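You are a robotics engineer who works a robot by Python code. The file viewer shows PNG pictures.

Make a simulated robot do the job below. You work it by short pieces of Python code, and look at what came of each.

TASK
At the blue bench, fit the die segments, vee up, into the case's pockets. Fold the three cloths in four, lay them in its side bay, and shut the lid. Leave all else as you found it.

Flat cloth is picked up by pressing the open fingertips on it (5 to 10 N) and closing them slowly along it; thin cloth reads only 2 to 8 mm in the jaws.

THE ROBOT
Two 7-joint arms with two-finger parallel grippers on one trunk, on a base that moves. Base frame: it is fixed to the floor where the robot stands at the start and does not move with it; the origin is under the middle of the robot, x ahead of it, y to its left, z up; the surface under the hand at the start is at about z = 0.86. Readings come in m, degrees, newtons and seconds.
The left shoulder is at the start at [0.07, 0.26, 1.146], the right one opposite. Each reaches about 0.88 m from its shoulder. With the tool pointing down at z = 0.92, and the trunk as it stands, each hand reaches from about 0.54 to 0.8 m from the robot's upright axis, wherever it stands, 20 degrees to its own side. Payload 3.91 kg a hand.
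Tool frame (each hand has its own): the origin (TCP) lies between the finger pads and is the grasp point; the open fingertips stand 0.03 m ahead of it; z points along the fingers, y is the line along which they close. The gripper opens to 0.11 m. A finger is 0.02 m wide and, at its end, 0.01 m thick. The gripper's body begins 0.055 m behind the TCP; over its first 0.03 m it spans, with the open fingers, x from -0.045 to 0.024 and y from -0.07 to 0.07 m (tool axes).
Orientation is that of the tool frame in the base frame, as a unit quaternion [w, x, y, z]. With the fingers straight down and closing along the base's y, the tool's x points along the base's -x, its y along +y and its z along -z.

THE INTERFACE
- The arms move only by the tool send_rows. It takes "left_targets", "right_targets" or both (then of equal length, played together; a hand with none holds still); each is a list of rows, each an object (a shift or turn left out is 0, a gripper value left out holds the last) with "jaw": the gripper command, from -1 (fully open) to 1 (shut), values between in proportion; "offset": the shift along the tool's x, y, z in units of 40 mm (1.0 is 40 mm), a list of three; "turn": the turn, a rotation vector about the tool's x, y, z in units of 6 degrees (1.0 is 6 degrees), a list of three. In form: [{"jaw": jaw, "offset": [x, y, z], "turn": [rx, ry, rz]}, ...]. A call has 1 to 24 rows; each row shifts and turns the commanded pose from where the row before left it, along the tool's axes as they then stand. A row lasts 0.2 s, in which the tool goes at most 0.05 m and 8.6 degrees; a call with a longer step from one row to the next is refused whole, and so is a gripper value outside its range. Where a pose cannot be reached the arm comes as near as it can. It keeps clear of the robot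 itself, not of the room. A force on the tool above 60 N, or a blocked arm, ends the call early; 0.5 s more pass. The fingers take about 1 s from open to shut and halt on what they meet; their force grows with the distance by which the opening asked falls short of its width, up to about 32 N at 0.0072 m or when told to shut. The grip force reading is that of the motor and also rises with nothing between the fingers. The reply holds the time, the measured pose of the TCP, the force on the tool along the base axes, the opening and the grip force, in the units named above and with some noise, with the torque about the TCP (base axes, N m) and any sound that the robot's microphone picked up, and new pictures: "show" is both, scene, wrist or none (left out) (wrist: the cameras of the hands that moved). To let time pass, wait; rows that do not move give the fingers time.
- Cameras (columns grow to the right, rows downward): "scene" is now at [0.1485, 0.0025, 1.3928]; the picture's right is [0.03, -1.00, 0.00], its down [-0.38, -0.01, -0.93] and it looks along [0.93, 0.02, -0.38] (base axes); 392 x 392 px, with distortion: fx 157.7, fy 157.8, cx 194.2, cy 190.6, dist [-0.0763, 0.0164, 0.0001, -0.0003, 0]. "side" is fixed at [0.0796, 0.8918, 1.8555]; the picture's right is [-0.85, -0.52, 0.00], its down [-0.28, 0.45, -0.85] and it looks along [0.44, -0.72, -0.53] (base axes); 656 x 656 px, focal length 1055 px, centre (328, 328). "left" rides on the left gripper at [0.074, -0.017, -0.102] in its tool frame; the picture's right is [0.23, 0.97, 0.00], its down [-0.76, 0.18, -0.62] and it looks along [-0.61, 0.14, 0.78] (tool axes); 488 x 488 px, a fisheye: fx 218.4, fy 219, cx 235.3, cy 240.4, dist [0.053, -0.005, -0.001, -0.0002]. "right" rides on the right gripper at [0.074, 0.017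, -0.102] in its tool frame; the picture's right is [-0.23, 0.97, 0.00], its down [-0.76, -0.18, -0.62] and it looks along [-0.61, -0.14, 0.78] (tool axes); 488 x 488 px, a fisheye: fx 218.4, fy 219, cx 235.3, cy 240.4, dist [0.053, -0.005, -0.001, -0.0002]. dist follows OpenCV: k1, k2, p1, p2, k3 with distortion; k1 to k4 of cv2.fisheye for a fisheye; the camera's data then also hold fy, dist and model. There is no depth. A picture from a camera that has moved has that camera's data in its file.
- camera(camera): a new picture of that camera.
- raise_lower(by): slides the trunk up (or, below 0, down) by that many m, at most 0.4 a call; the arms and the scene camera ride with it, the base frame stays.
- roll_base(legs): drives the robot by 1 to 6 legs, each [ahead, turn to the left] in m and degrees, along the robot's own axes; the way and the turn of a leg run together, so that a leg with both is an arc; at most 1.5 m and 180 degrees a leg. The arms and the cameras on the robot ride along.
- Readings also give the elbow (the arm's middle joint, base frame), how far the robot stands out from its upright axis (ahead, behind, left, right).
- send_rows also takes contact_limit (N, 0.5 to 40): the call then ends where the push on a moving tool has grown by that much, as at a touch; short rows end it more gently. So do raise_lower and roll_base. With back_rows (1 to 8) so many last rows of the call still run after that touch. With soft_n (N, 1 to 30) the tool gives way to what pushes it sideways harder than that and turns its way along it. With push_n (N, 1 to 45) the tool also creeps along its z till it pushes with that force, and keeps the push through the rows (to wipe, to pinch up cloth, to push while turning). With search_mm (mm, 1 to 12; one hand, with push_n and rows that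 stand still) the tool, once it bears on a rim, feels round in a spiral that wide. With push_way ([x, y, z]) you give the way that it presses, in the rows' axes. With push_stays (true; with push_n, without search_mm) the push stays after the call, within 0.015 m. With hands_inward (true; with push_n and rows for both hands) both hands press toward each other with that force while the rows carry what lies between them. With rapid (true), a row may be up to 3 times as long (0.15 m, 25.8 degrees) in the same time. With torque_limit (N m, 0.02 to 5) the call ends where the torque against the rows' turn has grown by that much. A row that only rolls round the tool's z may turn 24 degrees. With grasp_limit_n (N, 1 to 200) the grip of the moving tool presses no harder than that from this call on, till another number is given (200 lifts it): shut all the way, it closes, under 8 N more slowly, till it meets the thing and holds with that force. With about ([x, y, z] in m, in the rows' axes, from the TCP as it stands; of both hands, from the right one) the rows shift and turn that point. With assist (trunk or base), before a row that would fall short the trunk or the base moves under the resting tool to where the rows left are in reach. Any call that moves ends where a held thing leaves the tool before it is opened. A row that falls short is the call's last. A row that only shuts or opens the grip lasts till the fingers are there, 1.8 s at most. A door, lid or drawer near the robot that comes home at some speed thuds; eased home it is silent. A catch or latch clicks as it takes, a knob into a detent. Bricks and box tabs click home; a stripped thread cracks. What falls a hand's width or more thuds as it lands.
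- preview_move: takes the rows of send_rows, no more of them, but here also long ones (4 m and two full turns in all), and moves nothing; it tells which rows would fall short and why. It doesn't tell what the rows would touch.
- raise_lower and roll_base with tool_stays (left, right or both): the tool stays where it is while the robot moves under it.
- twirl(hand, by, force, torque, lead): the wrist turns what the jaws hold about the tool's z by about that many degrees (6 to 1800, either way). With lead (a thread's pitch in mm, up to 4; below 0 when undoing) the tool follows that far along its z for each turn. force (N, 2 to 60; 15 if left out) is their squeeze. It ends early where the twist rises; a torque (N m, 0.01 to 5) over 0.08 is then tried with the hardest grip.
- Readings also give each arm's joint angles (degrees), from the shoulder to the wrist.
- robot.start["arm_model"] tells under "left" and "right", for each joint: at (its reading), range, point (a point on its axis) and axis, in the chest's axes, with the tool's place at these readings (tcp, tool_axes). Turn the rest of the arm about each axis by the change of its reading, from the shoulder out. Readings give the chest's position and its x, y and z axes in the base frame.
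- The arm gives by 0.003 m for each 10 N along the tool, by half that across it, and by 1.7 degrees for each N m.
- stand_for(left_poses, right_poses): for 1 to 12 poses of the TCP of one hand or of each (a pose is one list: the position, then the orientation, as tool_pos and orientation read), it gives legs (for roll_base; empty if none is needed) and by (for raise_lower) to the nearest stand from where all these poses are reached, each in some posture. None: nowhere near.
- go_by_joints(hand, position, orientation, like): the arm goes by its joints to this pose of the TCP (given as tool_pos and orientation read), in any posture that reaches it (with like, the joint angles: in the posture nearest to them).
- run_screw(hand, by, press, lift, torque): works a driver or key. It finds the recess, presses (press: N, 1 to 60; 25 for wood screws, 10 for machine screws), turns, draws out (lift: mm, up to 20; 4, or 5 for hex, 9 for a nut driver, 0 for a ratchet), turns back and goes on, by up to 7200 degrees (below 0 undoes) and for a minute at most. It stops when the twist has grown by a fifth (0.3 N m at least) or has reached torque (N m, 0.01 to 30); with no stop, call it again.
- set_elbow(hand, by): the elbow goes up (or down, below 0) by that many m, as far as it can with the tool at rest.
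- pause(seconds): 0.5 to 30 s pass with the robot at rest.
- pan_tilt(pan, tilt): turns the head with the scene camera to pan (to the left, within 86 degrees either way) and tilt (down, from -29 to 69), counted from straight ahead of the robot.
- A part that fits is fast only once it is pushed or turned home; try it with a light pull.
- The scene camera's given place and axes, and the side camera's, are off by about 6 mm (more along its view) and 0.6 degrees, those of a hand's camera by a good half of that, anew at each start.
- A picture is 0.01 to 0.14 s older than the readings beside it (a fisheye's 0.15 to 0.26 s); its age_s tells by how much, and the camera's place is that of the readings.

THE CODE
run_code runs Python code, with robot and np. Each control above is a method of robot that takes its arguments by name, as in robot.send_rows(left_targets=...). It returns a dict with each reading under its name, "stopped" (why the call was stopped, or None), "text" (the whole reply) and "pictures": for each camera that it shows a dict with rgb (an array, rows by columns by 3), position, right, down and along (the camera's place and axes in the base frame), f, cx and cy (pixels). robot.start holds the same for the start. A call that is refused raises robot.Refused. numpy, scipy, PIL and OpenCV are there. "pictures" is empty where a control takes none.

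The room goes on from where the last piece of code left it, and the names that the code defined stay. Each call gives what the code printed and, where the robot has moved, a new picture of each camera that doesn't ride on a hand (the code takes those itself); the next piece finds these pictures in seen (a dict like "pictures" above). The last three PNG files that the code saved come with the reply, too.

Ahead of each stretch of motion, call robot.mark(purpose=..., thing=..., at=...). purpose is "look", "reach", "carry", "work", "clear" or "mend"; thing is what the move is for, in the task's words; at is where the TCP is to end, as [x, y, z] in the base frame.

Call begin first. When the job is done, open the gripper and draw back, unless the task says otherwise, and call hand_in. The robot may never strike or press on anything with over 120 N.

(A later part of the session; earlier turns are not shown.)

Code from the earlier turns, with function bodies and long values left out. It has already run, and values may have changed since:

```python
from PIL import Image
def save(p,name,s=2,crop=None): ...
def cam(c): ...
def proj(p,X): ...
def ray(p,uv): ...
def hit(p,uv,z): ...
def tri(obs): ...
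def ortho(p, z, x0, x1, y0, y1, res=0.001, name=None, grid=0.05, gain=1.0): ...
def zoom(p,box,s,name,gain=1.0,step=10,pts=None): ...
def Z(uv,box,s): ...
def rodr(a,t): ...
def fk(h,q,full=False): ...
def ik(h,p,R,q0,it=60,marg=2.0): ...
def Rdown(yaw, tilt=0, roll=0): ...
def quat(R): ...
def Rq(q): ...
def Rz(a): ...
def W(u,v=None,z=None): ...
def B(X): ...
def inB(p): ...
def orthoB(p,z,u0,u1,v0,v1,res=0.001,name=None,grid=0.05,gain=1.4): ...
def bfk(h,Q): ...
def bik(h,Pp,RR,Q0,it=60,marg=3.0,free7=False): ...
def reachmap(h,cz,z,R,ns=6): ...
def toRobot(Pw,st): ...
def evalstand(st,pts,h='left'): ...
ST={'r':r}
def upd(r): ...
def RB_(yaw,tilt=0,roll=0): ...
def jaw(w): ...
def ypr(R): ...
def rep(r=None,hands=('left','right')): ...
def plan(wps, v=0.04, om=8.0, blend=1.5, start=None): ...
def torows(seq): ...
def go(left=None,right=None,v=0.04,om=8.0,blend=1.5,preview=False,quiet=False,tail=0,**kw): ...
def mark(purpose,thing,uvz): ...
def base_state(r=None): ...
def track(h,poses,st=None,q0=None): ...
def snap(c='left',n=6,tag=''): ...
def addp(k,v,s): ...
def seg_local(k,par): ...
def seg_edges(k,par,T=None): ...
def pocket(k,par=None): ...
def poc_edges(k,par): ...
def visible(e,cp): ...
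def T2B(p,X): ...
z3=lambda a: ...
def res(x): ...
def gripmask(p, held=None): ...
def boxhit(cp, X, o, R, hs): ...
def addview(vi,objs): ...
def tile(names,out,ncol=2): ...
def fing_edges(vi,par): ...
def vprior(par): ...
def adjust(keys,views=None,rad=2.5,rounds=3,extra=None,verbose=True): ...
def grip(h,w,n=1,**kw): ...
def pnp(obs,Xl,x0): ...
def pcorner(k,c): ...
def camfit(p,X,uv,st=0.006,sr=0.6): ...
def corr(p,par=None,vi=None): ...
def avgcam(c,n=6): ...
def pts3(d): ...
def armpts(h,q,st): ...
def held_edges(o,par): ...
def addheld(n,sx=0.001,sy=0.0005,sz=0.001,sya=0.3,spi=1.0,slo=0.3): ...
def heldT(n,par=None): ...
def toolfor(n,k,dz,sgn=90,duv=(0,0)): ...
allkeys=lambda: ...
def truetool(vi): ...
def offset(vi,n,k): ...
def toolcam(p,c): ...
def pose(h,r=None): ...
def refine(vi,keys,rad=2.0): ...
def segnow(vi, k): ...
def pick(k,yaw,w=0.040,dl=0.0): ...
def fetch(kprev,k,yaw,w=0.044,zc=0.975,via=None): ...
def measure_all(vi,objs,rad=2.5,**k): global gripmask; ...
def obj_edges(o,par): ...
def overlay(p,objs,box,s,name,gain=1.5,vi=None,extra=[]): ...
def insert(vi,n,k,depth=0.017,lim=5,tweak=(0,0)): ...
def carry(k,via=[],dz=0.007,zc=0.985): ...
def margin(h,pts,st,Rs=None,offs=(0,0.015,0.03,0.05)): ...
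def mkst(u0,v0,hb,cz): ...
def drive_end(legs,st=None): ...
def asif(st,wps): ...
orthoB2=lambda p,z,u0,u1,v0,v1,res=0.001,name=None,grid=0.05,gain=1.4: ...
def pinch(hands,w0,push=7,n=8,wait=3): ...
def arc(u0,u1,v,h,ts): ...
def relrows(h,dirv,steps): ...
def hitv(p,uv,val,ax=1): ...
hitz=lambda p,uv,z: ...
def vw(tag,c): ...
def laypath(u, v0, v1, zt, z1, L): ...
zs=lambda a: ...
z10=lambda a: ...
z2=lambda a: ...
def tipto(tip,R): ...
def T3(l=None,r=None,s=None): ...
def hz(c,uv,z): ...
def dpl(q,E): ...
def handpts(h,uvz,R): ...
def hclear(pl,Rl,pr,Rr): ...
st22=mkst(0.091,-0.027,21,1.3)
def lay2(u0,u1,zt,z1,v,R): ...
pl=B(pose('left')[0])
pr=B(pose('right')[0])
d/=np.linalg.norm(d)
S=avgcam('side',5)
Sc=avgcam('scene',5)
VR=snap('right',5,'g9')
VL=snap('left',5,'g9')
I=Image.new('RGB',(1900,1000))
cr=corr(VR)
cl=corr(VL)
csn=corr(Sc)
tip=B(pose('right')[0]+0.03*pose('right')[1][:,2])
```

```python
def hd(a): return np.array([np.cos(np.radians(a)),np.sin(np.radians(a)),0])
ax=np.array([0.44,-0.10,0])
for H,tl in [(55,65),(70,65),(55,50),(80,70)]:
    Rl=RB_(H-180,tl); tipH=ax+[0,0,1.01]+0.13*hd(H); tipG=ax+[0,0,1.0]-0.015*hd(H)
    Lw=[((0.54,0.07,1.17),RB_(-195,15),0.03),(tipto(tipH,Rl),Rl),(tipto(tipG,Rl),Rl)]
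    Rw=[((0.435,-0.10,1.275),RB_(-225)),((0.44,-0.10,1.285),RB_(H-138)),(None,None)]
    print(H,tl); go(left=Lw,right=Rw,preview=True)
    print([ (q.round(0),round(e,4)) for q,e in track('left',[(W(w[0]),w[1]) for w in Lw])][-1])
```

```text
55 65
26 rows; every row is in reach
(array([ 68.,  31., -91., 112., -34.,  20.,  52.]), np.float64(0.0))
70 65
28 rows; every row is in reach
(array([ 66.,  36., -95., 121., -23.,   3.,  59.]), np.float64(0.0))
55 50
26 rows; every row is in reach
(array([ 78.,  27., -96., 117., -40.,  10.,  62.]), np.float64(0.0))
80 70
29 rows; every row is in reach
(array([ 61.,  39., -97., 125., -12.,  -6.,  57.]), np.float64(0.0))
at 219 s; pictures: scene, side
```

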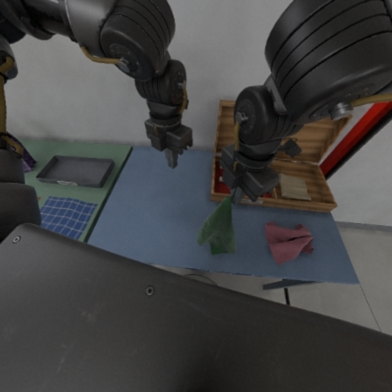

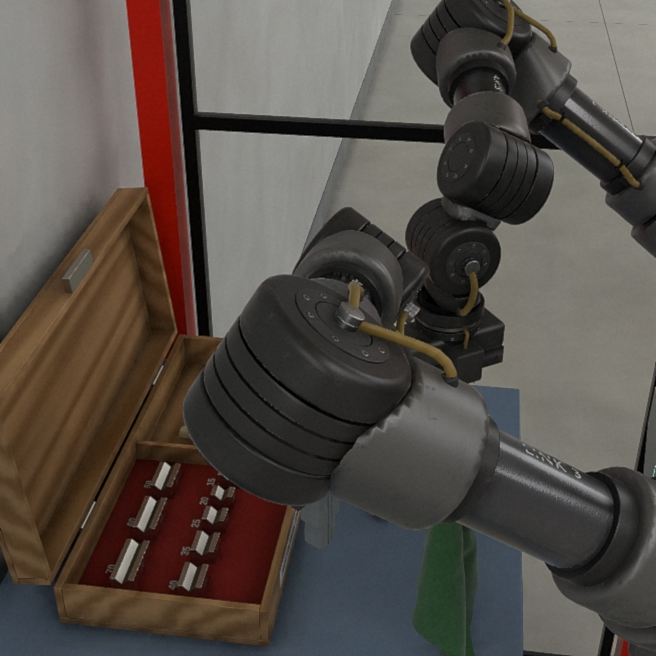

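```python
H=60; Rl=RB_(H-180,65); tipH=ax+[0,0,1.005]+0.125*hd(H)
mark('mend','green cloth',tipto(ax+[0,0,1.0],Rl))
Lw=[((0.54,0.075,1.17),RB_(-195,15),0.03),(tipto(tipH,Rl),Rl)]
Rw=[((0.435,-0.10,1.278),RB_(-225)),((0.44,-0.10,1.285),RB_(-88))]
go(left=Lw,right=Rw,v=0.03,om=7,grasp_limit_n=200)
import time
for i in range(4): robot.camera(camera='left')
S=avgcam('side',3); Sc=avgcam('scene',3); VR=snap('right',3,'g10'); VL=snap('left',3,'g10')
def both(name='a',g=1.6):
    I=Image.new('RGB',(976,488)); I.paste(Image.fromarray(np.clip(VL['rgb']*g,0,255).astype(np.uint8)),(0,0)); I.paste(Image.fromarray(np.clip(VR['rgb']*g,0,255).astype(np.uint8)),(488,0)); I.resize((1952,976),Image.BICUBIC).save(name+'.png')
both(); zoom(Sc,(150,130,290,290),6,'b',gain=1.9)
```

```text
t 225.6 stopped: None | base [0.0947, 0.009, 13.8] chest z 1.2998
  left uvz [0.5159, 0.0333, 1.0177] ypr [-119.91, 65.02, 0.01] F [0.2, 0.0, 0.1] T [-0.03, 0.0, -0.04] w 0.03 grip 0.0 q [73, 48, -95, 108, -34, 35, 45]
  right uvz [0.4406, -0.0988, 1.2849] ypr [-88.26, -0.1, -0.06] F [0.3, -0.4, -0.3] T [0.07, 0.03, -0.06] w 0.0022 grip 32.0 q [143, 6, -102, 116, -57, 44, -72]
  >> left joints allow a turn about the tool's z of: [230.0, -130.0] | right joints allow a turn about the tool's z of: [240.0, -100.0]
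at 229 s; pictures: scene, side, a.png, b.png
```

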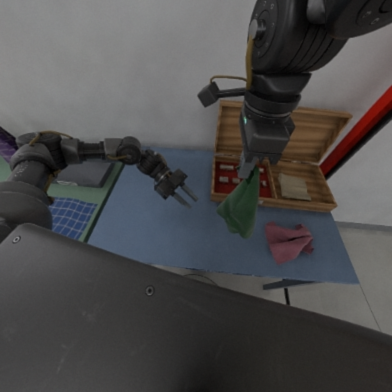

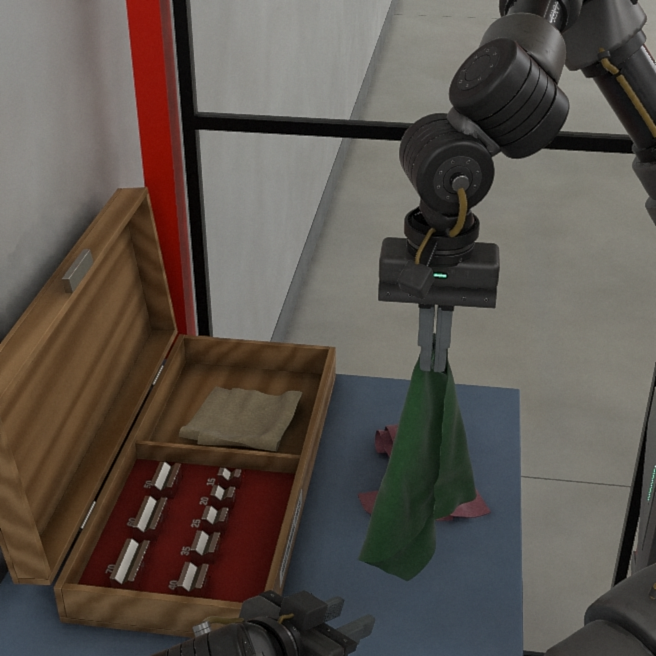

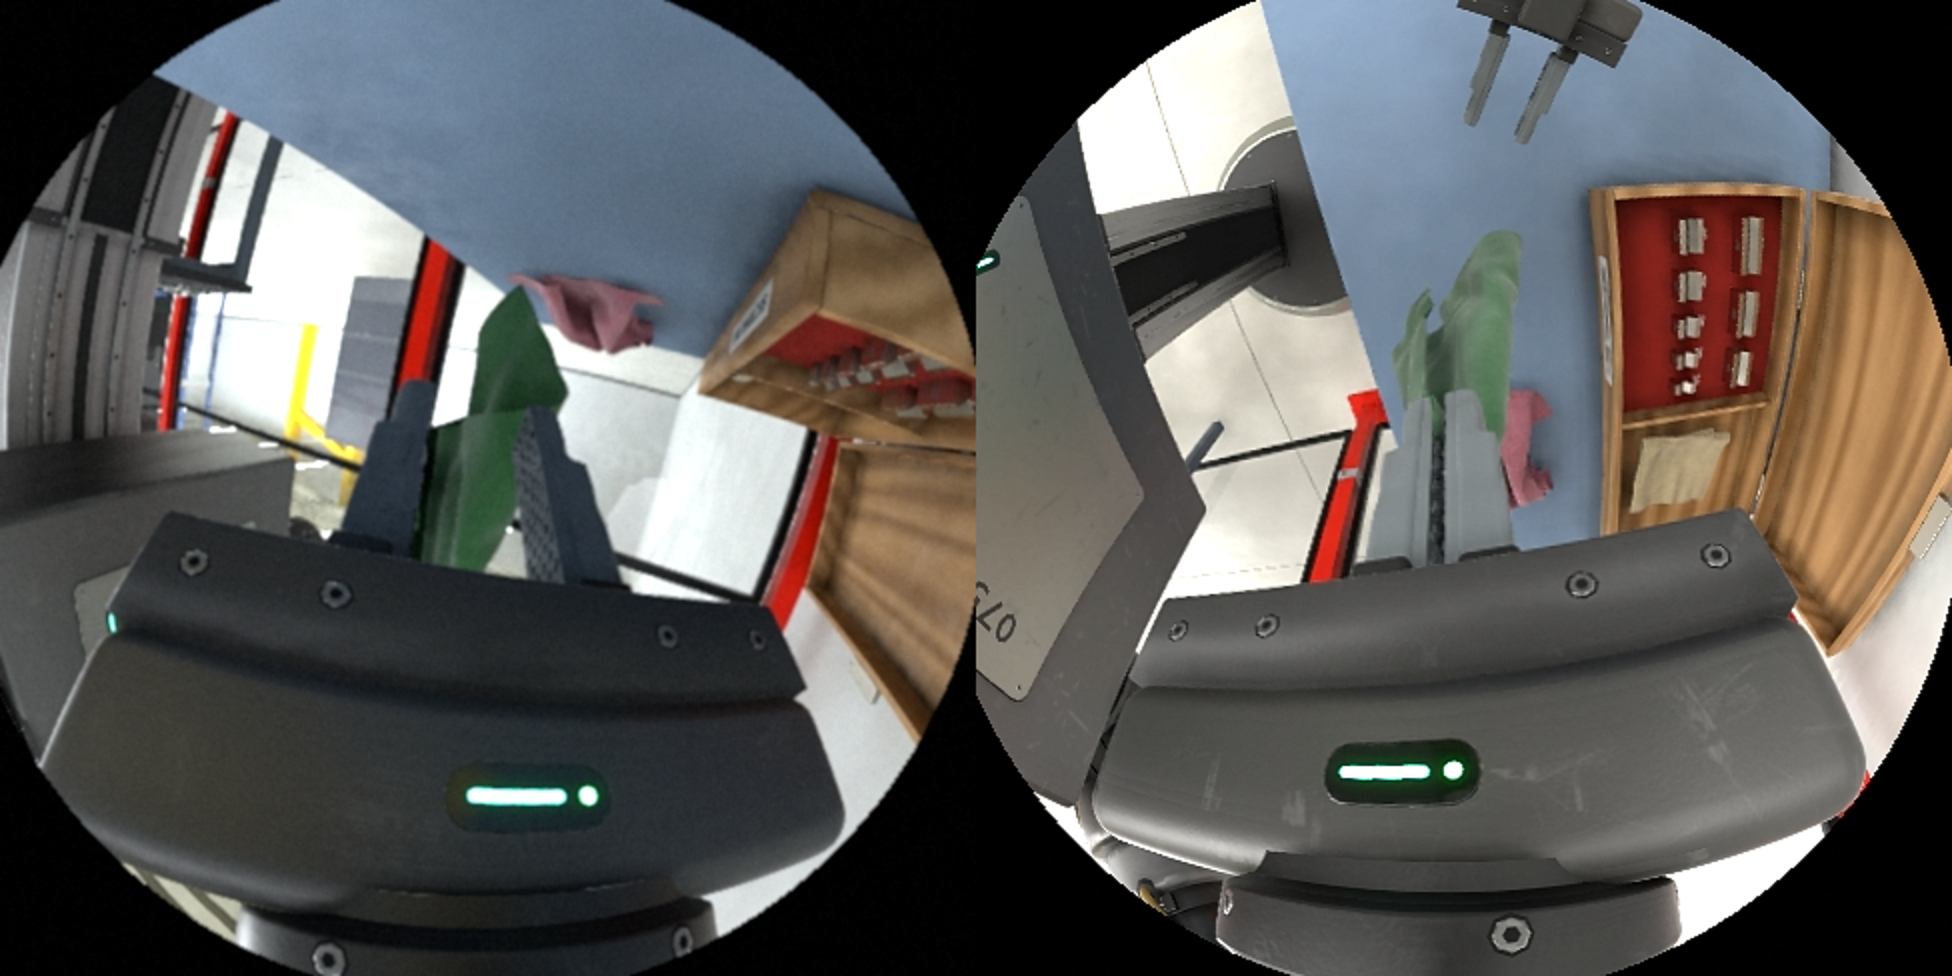

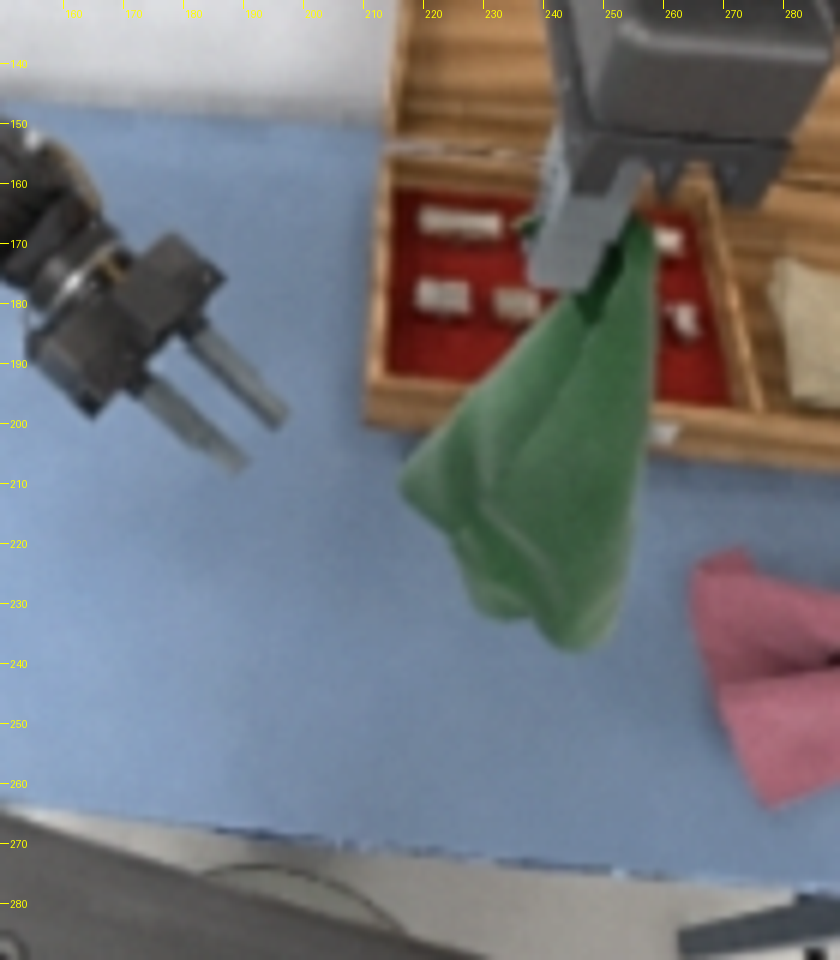

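```python
S=avgcam('side',6); Sc=avgcam('scene',6); VR=snap('right',6,'g11'); VL=snap('left',6,'g11')
zoom(VL,(190,135,300,295),7,'a',gain=2.8)
zoom(VR,(195,105,290,225),9,'b',gain=1.9)
zoom(S,(345,345,500,595),5,'c',gain=2.6)
```

```text
at 229 s; pictures: a.png, b.png, c.png
```

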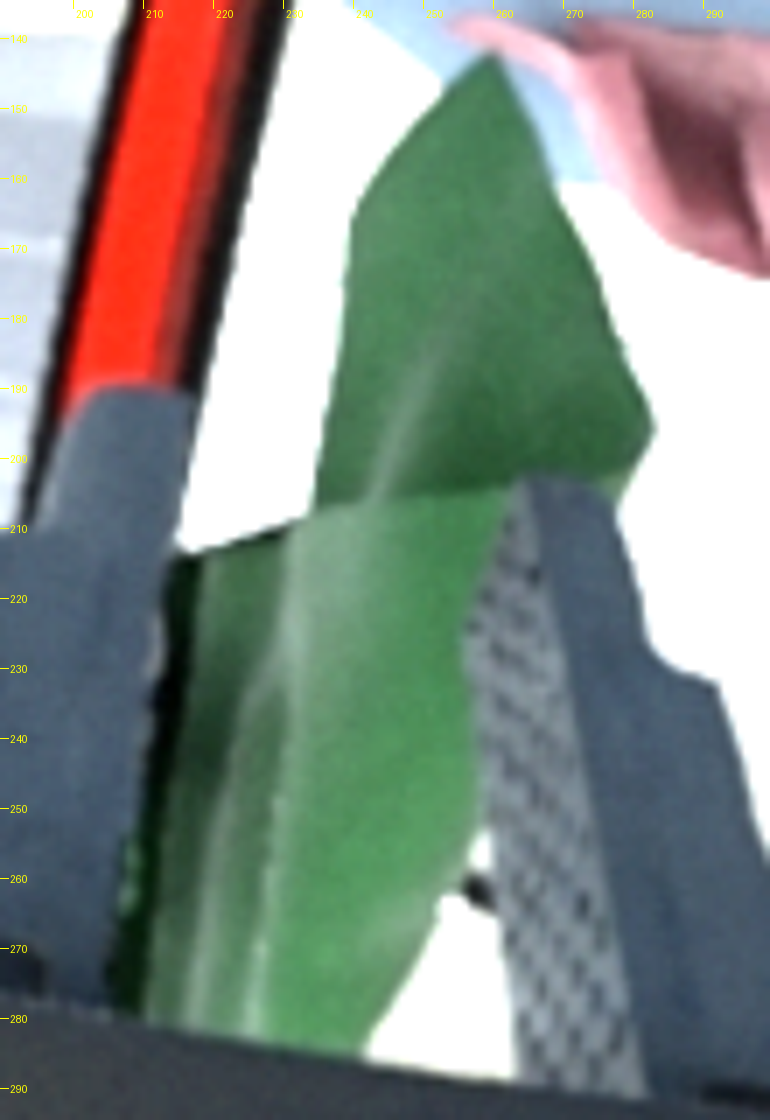

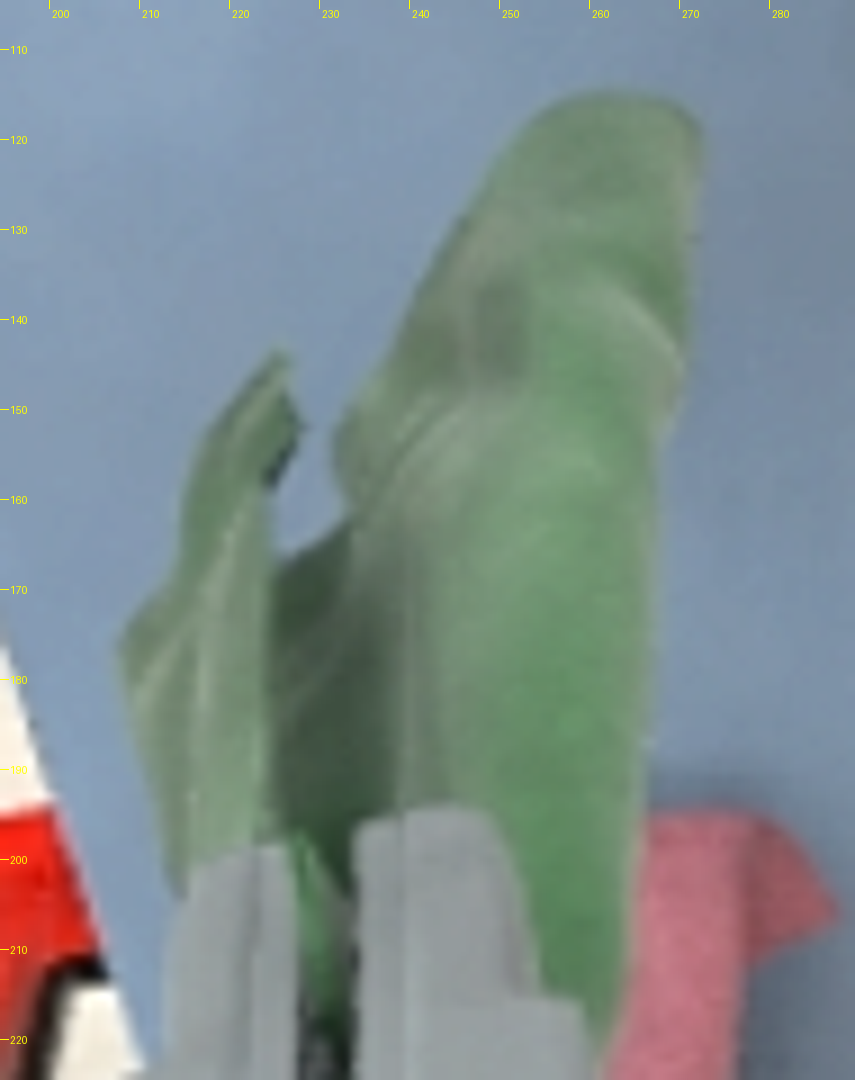

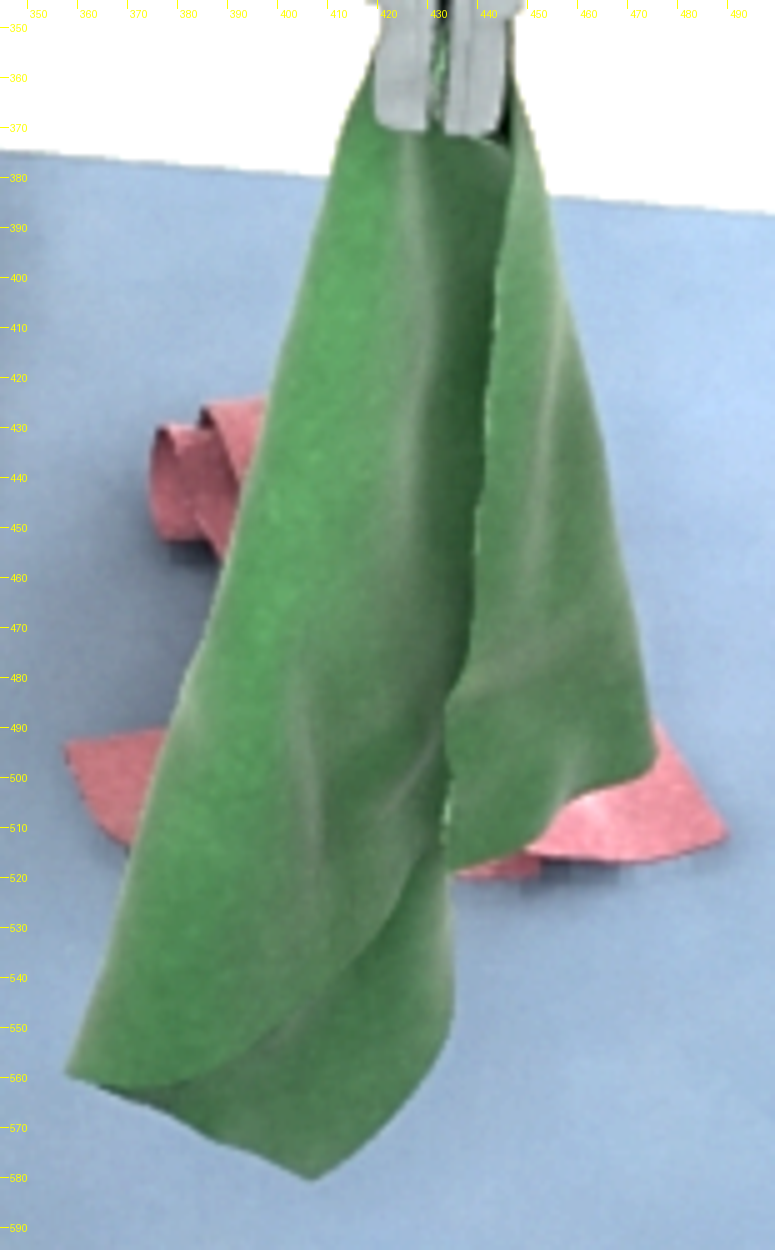

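```python
cl,cr,cs,csn=corr(VL),corr(VR),corr(S),corr(Sc)
bs=(345,345); br=(195,105); bl=(190,135)
def T2(s,r,name=''):
    X,e=tri([(cs,Z(s,bs,5)),(cr,Z(r,br,9))]); print(name,X.round(4),e,'L',proj(cl,X).round(0),'Sc',proj(csn,X).round(0)); return X
C=T2((445,872),(282,350),'corner')
K=T2((447,705),(303,425),'kink')
Rg=T2((655,765),(118,650),'ridge')
M=T2((565,805),(182,520),'mid bottom')
O=T2((65,1072),(700,125),'other ridge')
# other flank's bottom edge: assume on the sphere/plane by matching with right silhouette
sil=[(700,125),(660,97),(600,90),(540,110),(480,200),(420,290),(385,365),(345,410),(332,450),(345,500)]
for s in [(150,1088),(230,1060),(300,1000),(380,925),(430,860),(445,800)]:
    best=[]
    for z in np.arange(0.94,1.08,0.001):
        X=hz(cs,Z(s,bs,5),z); best.append((dpl((proj(cr,X)-br+0.5)*9,sil),z,X))
    best.sort(key=lambda a:a[0]); print(s,round(best[0][0]),best[0][2].round(3),'L',proj(cl,best[0][2]).round(0),round(np.linalg.norm(best[0][2]-[0.44,-0.105,1.257]),3))
```

```text
corner [ 0.4281 -0.1017  1.0505] [array([ 0.4, -0.1]), array([ 0.3, -0.1])] L [213. 230.] Sc [227. 220.]
kink [ 0.4314 -0.1029  1.0974] [array([-0.6, -0.1]), array([-0.5,  0.2])] L [209. 264.] Sc [230. 212.]
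ridge [ 0.3841 -0.1514  1.0442] [array([-0.9,  0.1]), array([-0.6,  0.3])] L [206. 216.] Sc [243. 236.]
mid bottom [ 0.4035 -0.1276  1.0507] [array([-0.4, -0. ]), array([-0.3,  0.1])] L [207. 224.] Sc [235. 228.]
other ridge [ 0.5107 -0.0861  0.9926] [array([ 0.2, -0. ]), array([ 0.1, -0. ])] L [283. 200.] Sc [220. 205.]
(150, 1088) 0 [ 0.49  -0.075  1.001] L [260. 203.] 0.263
(230, 1060) 0 [ 0.473 -0.084  1.004] L [248. 202.] 0.256
(300, 1000) 1 [ 0.459 -0.097  1.012] L [239. 206.] 0.246
(380, 925) 1 [ 0.443 -0.116  1.02 ] L [232. 210.] 0.237
(430, 860) 1 [ 0.432 -0.123  1.034] L [226. 218.] 0.224
(445, 800) 11 [ 0.43  -0.132  1.045] L [225. 225.] 0.214
at 229 s; pictures: none, as the robot has not moved
```

```python
H=58; Rl=RB_(H-180,65); n=hd(H-90)
tipG=C-0.019*hd(H)-0.006*n+[0,0,0.013]
pre=tipG+0.04*hd(H)+[0,0,0.008]
mark('mend','green cloth',tipto(tipG,Rl))
go(left=[(tipto(pre+0.04*hd(H+10)+[0,0,-0.005],Rl),Rl,0.022),(tipto(pre,Rl),Rl,None,0.02)],v=0.03)
S=avgcam('side',3); VR=snap('right',4,'g12'); VL=snap('left',4,'g12')
cl,cr,cs=corr(VL),corr(VR),corr(S)
def fing(tip,R,w):
    out=[]
    for s in (1,-1):
        out.append([tip+B(R@np.array(a)) for a in [(-.01,s*w/2,0),(.01,s*w/2,0),(.01,s*(w/2+.01),0),(-.01,s*(w/2+.01),0),(-.01,s*w/2,0)]])
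    return out
F=fing(tipG,Rl,0.022)
zoom(VL,(170,135,310,295),6,'a',gain=2.8,pts=[proj(cl,C)]+[np.array([proj(cl,a) for a in f]) for f in F])
zoom(VR,(190,80,300,215),8,'b',gain=1.9,pts=[proj(cr,C)]+[np.array([proj(cr,a) for a in f]) for f in F])
zoom(S,(345,440,500,620),6,'c',gain=2.6,pts=[proj(cs,C)]+[np.array([proj(cs,a) for a in f]) for f in F])
```

```text
t 230.7 stopped: None | base [0.0947, 0.009, 13.8] chest z 1.2997
  left uvz [0.4491, -0.0574, 1.084] ypr [-122.06, 64.86, -0.08] F [-0.1, 0.3, -0.3] T [-0.08, 0.01, 0.03] w 0.022 grip 0.1 q [76, 39, -90, 122, -32, 20, 63]
  >> left joints allow a turn about the tool's z of: [230.0, -110.0]
at 231 s; pictures: scene, side, a.png, b.png, c.png
```

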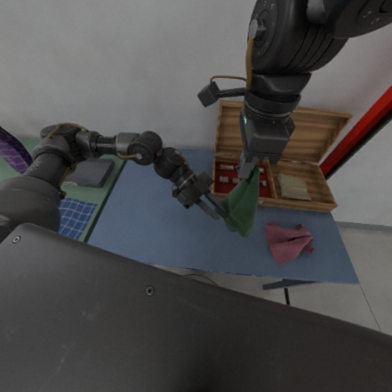

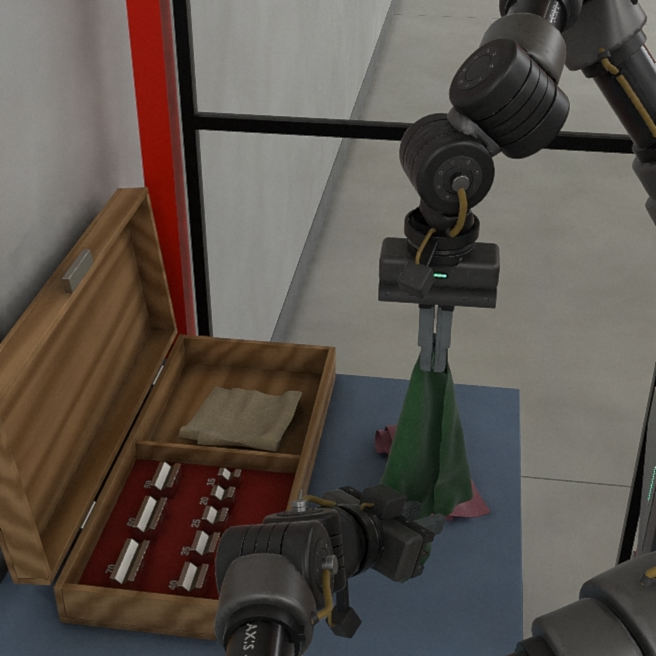

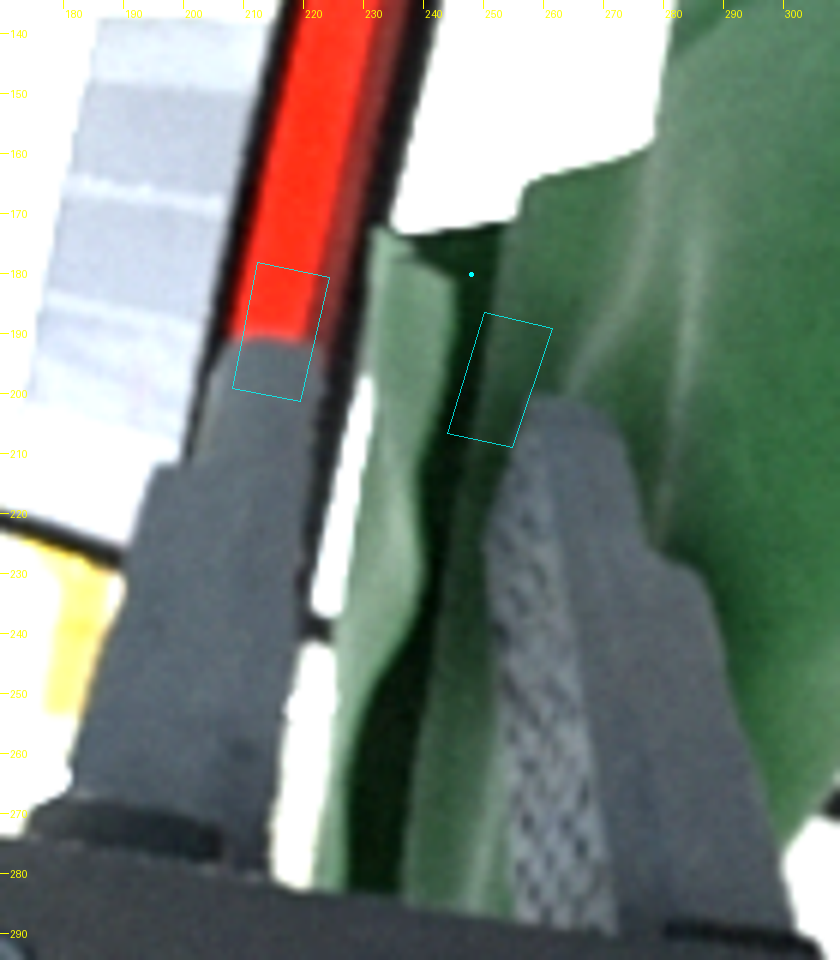

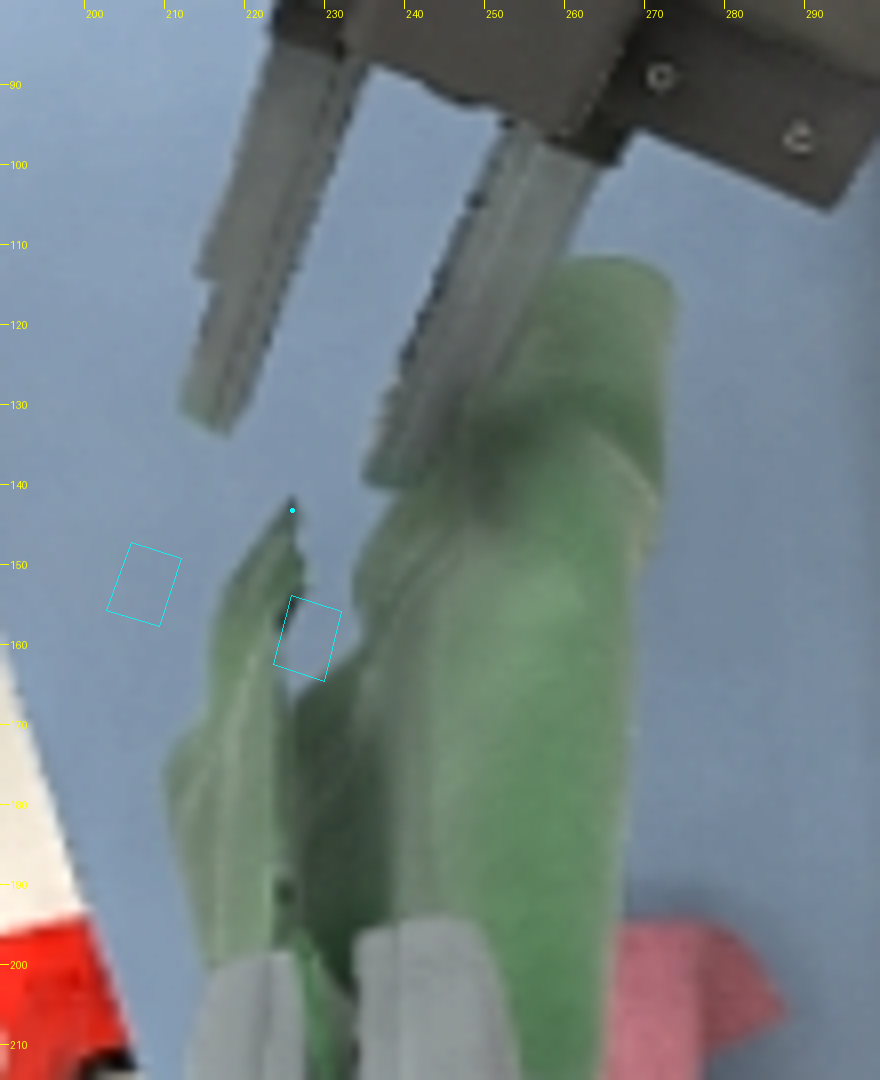

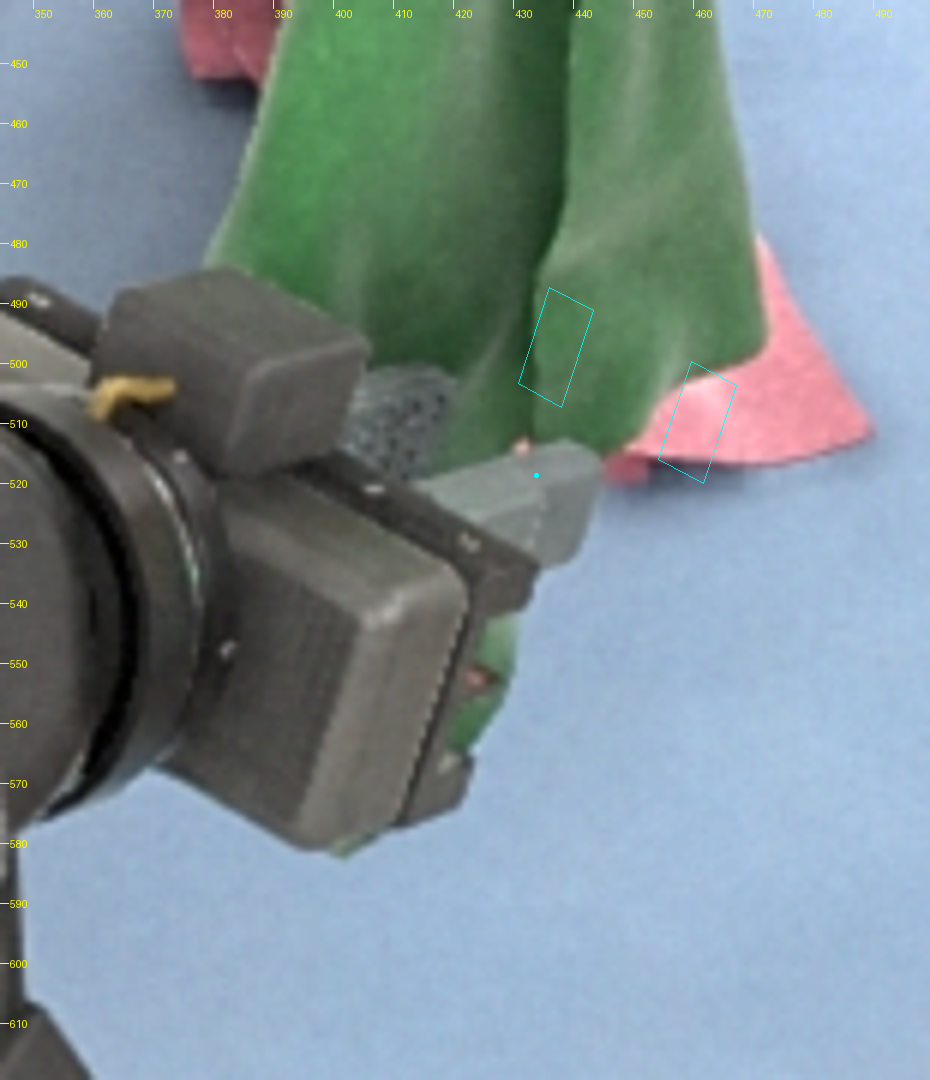

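```python
tipG=C-0.020*hd(H)-0.0055*n+[0,0,0.012]
go(left=[(tipto(tipG,Rl),Rl)],v=0.015)
VR=snap('right',2,'g13'); VL=snap('left',2,'g13')
zoom(VL,(170,115,310,295),5,'a',gain=2.8); zoom(VR,(190,80,300,215),7,'b',gain=1.9)
```

```text
t 232.2 stopped: None | base [0.0947, 0.009, 13.8] chest z 1.3003
  left uvz [0.4284, -0.0922, 1.0751] ypr [-122.06, 64.86, -0.08] F [-0.2, 0.4, -0.2] T [-0.09, 0.02, 0.03] w 0.022 grip 0.0 q [74, 33, -91, 122, -30, 14, 64]
  >> left joints allow a turn about the tool's z of: [240.0, -110.0]
at 233 s; pictures: scene, side, a.png, b.png
```

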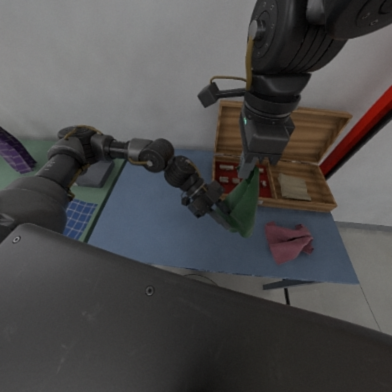

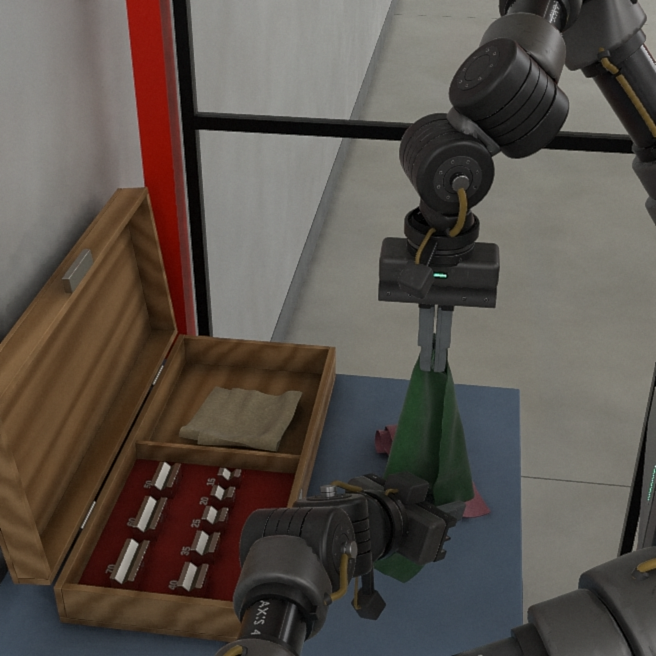

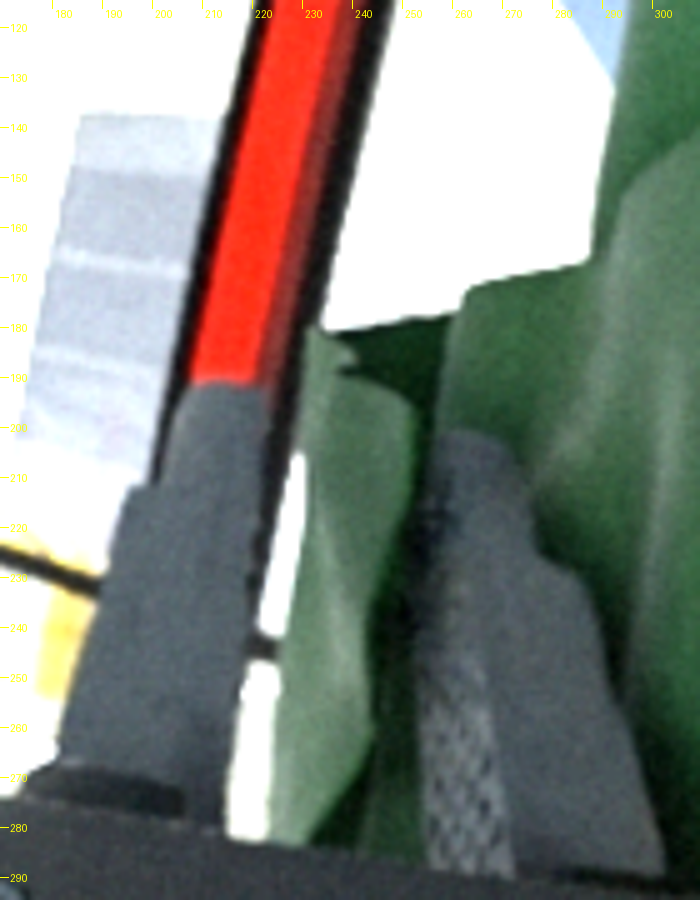

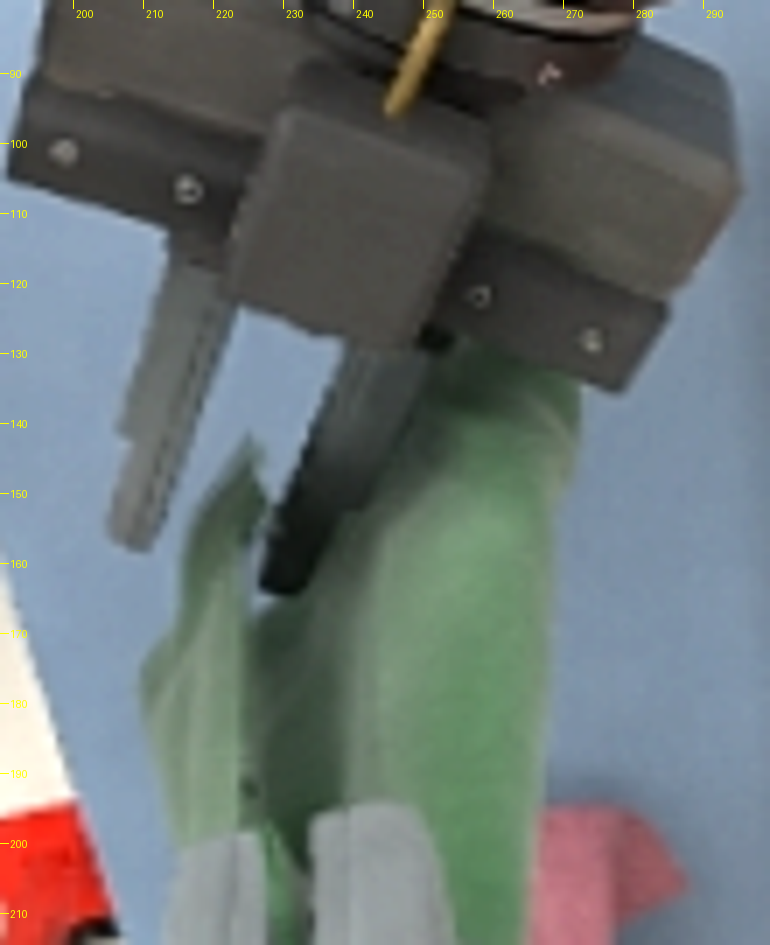

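```python
r=grip('left',0.0); rep(r,['left'])
La=asif(st22,[((0.42,0.28,1.21),RB_(-90))])[0]; Ra=asif(st22,[((0.42,0.06,1.21),RB_(-222))])[0]
def tp(w): return np.array(w[0])+0.03*B(w[1][:,2])
def wp(tip,R): return (tipto(tip,R),R)
Lw=[wp((0.452,-0.055,1.065),RB_(-121,52)),wp((0.49,0.01,1.095),RB_(-120,32)),wp((0.52,0.058,1.14),RB_(-120,14)),La]
Rw=[wp((0.44,-0.102,1.25),RB_(-125)),wp((0.436,-0.106,1.228),RB_(-168)),wp((0.43,-0.11,1.2),RB_(-212)),Ra]
for a,b in zip(Lw,Rw): print(round(np.linalg.norm(tp(a)-tp(b)),3),round(hclear(a[0],a[1],b[0],b[1]),3))
r=go(left=Lw,right=Rw,preview=True)
VL=snap('left',2,'g14'); zoom(VL,(170,115,310,295),5,'a',gain=2.8)
```

```text
t 233.6 stopped: None | base [0.0947, 0.009, 13.8] chest z 1.3003
  left uvz [0.4281, -0.0922, 1.0746] ypr [-121.33, 65.22, -0.81] F [0.3, 0.1, 0.0] T [-0.05, 0.02, -0.02] w 0.002 grip 32.0 q [74, 33, -91, 122, -30, 14, 64]
  >> left joints allow a turn about the tool's z of: [240.0, -110.0]
0.191 0.128
0.185 0.115
0.2 0.106
0.22 0.089
22 rows; every row is in reach
at 234 s; pictures: scene, side, a.png
```

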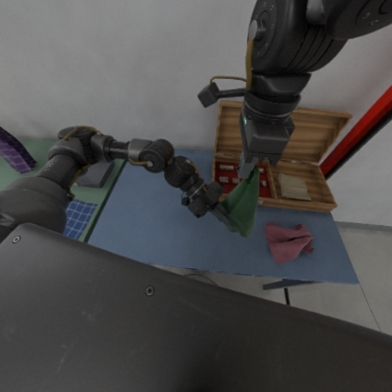

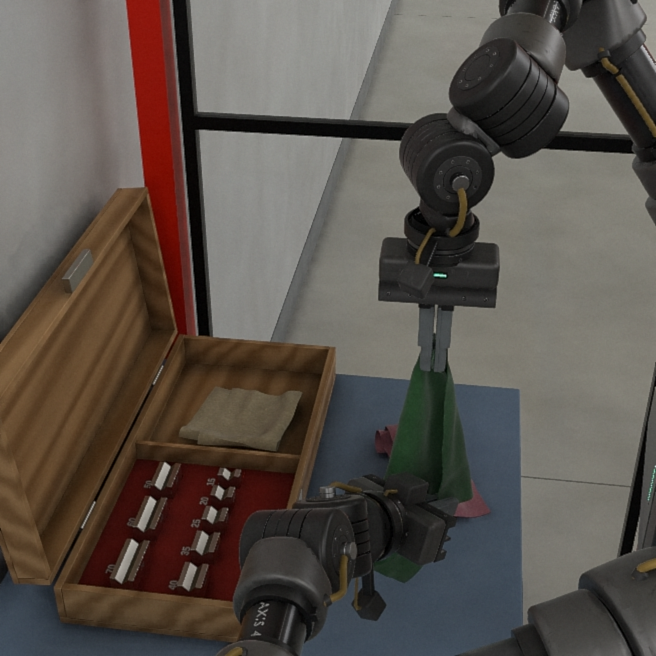

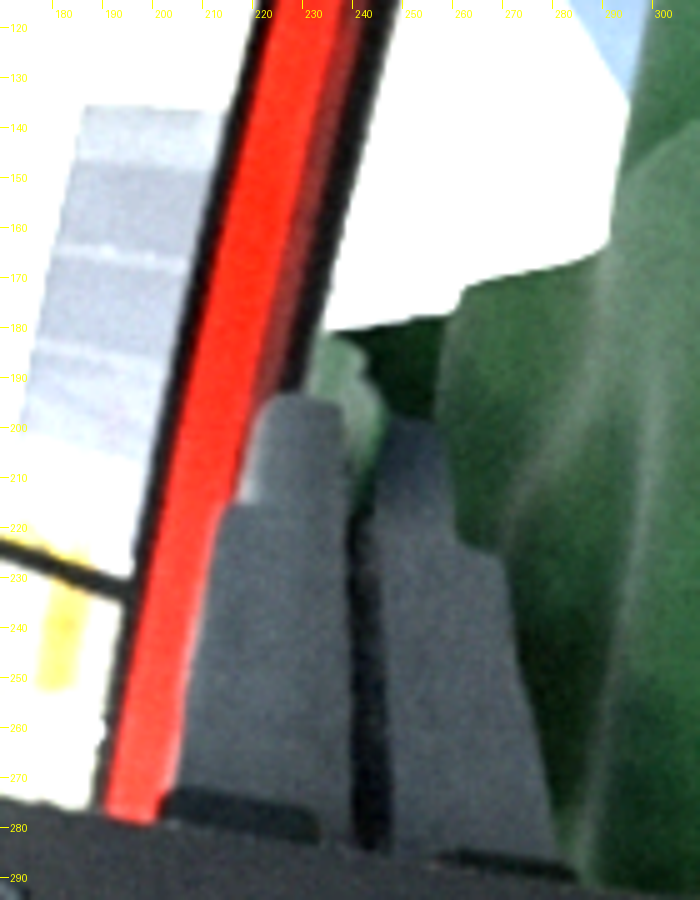

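```python
mark('work','green cloth',La[0])
go(left=Lw,right=Rw,v=0.03,om=8)
for i in range(2): robot.camera(camera='left')
S=avgcam('side',3); Sc=avgcam('scene',3); VR=snap('right',3,'g15'); VL=snap('left',3,'g15')
both(); zoom(Sc,(130,110,290,290),6,'b',gain=1.9)
```

```text
t 238.7 stopped: None | base [0.0947, 0.009, 13.8] chest z 1.3004
  left uvz [0.529, 0.0779, 1.2109] ypr [-119.47, -0.42, 0.22] F [0.4, 0.2, -0.1] T [-0.02, 0.05, -0.02] w 0.002 grip 31.5 q [131, 26, -108, 125, -69, 30, 78]
  right uvz [0.4209, -0.1128, 1.211] ypr [108.73, 0.16, 0.2] F [-0.2, -0.4, -0.2] T [0.05, -0.03, 0.03] w 0.0022 grip 31.8 q [129, 7, -95, 127, -64, 31, 98]
  >> left joints allow a turn about the tool's z of: [250.0, -90.0] | right joints allow a turn about the tool's z of: [70.0, -270.0]
at 241 s; pictures: scene, side, a.png, b.png
```

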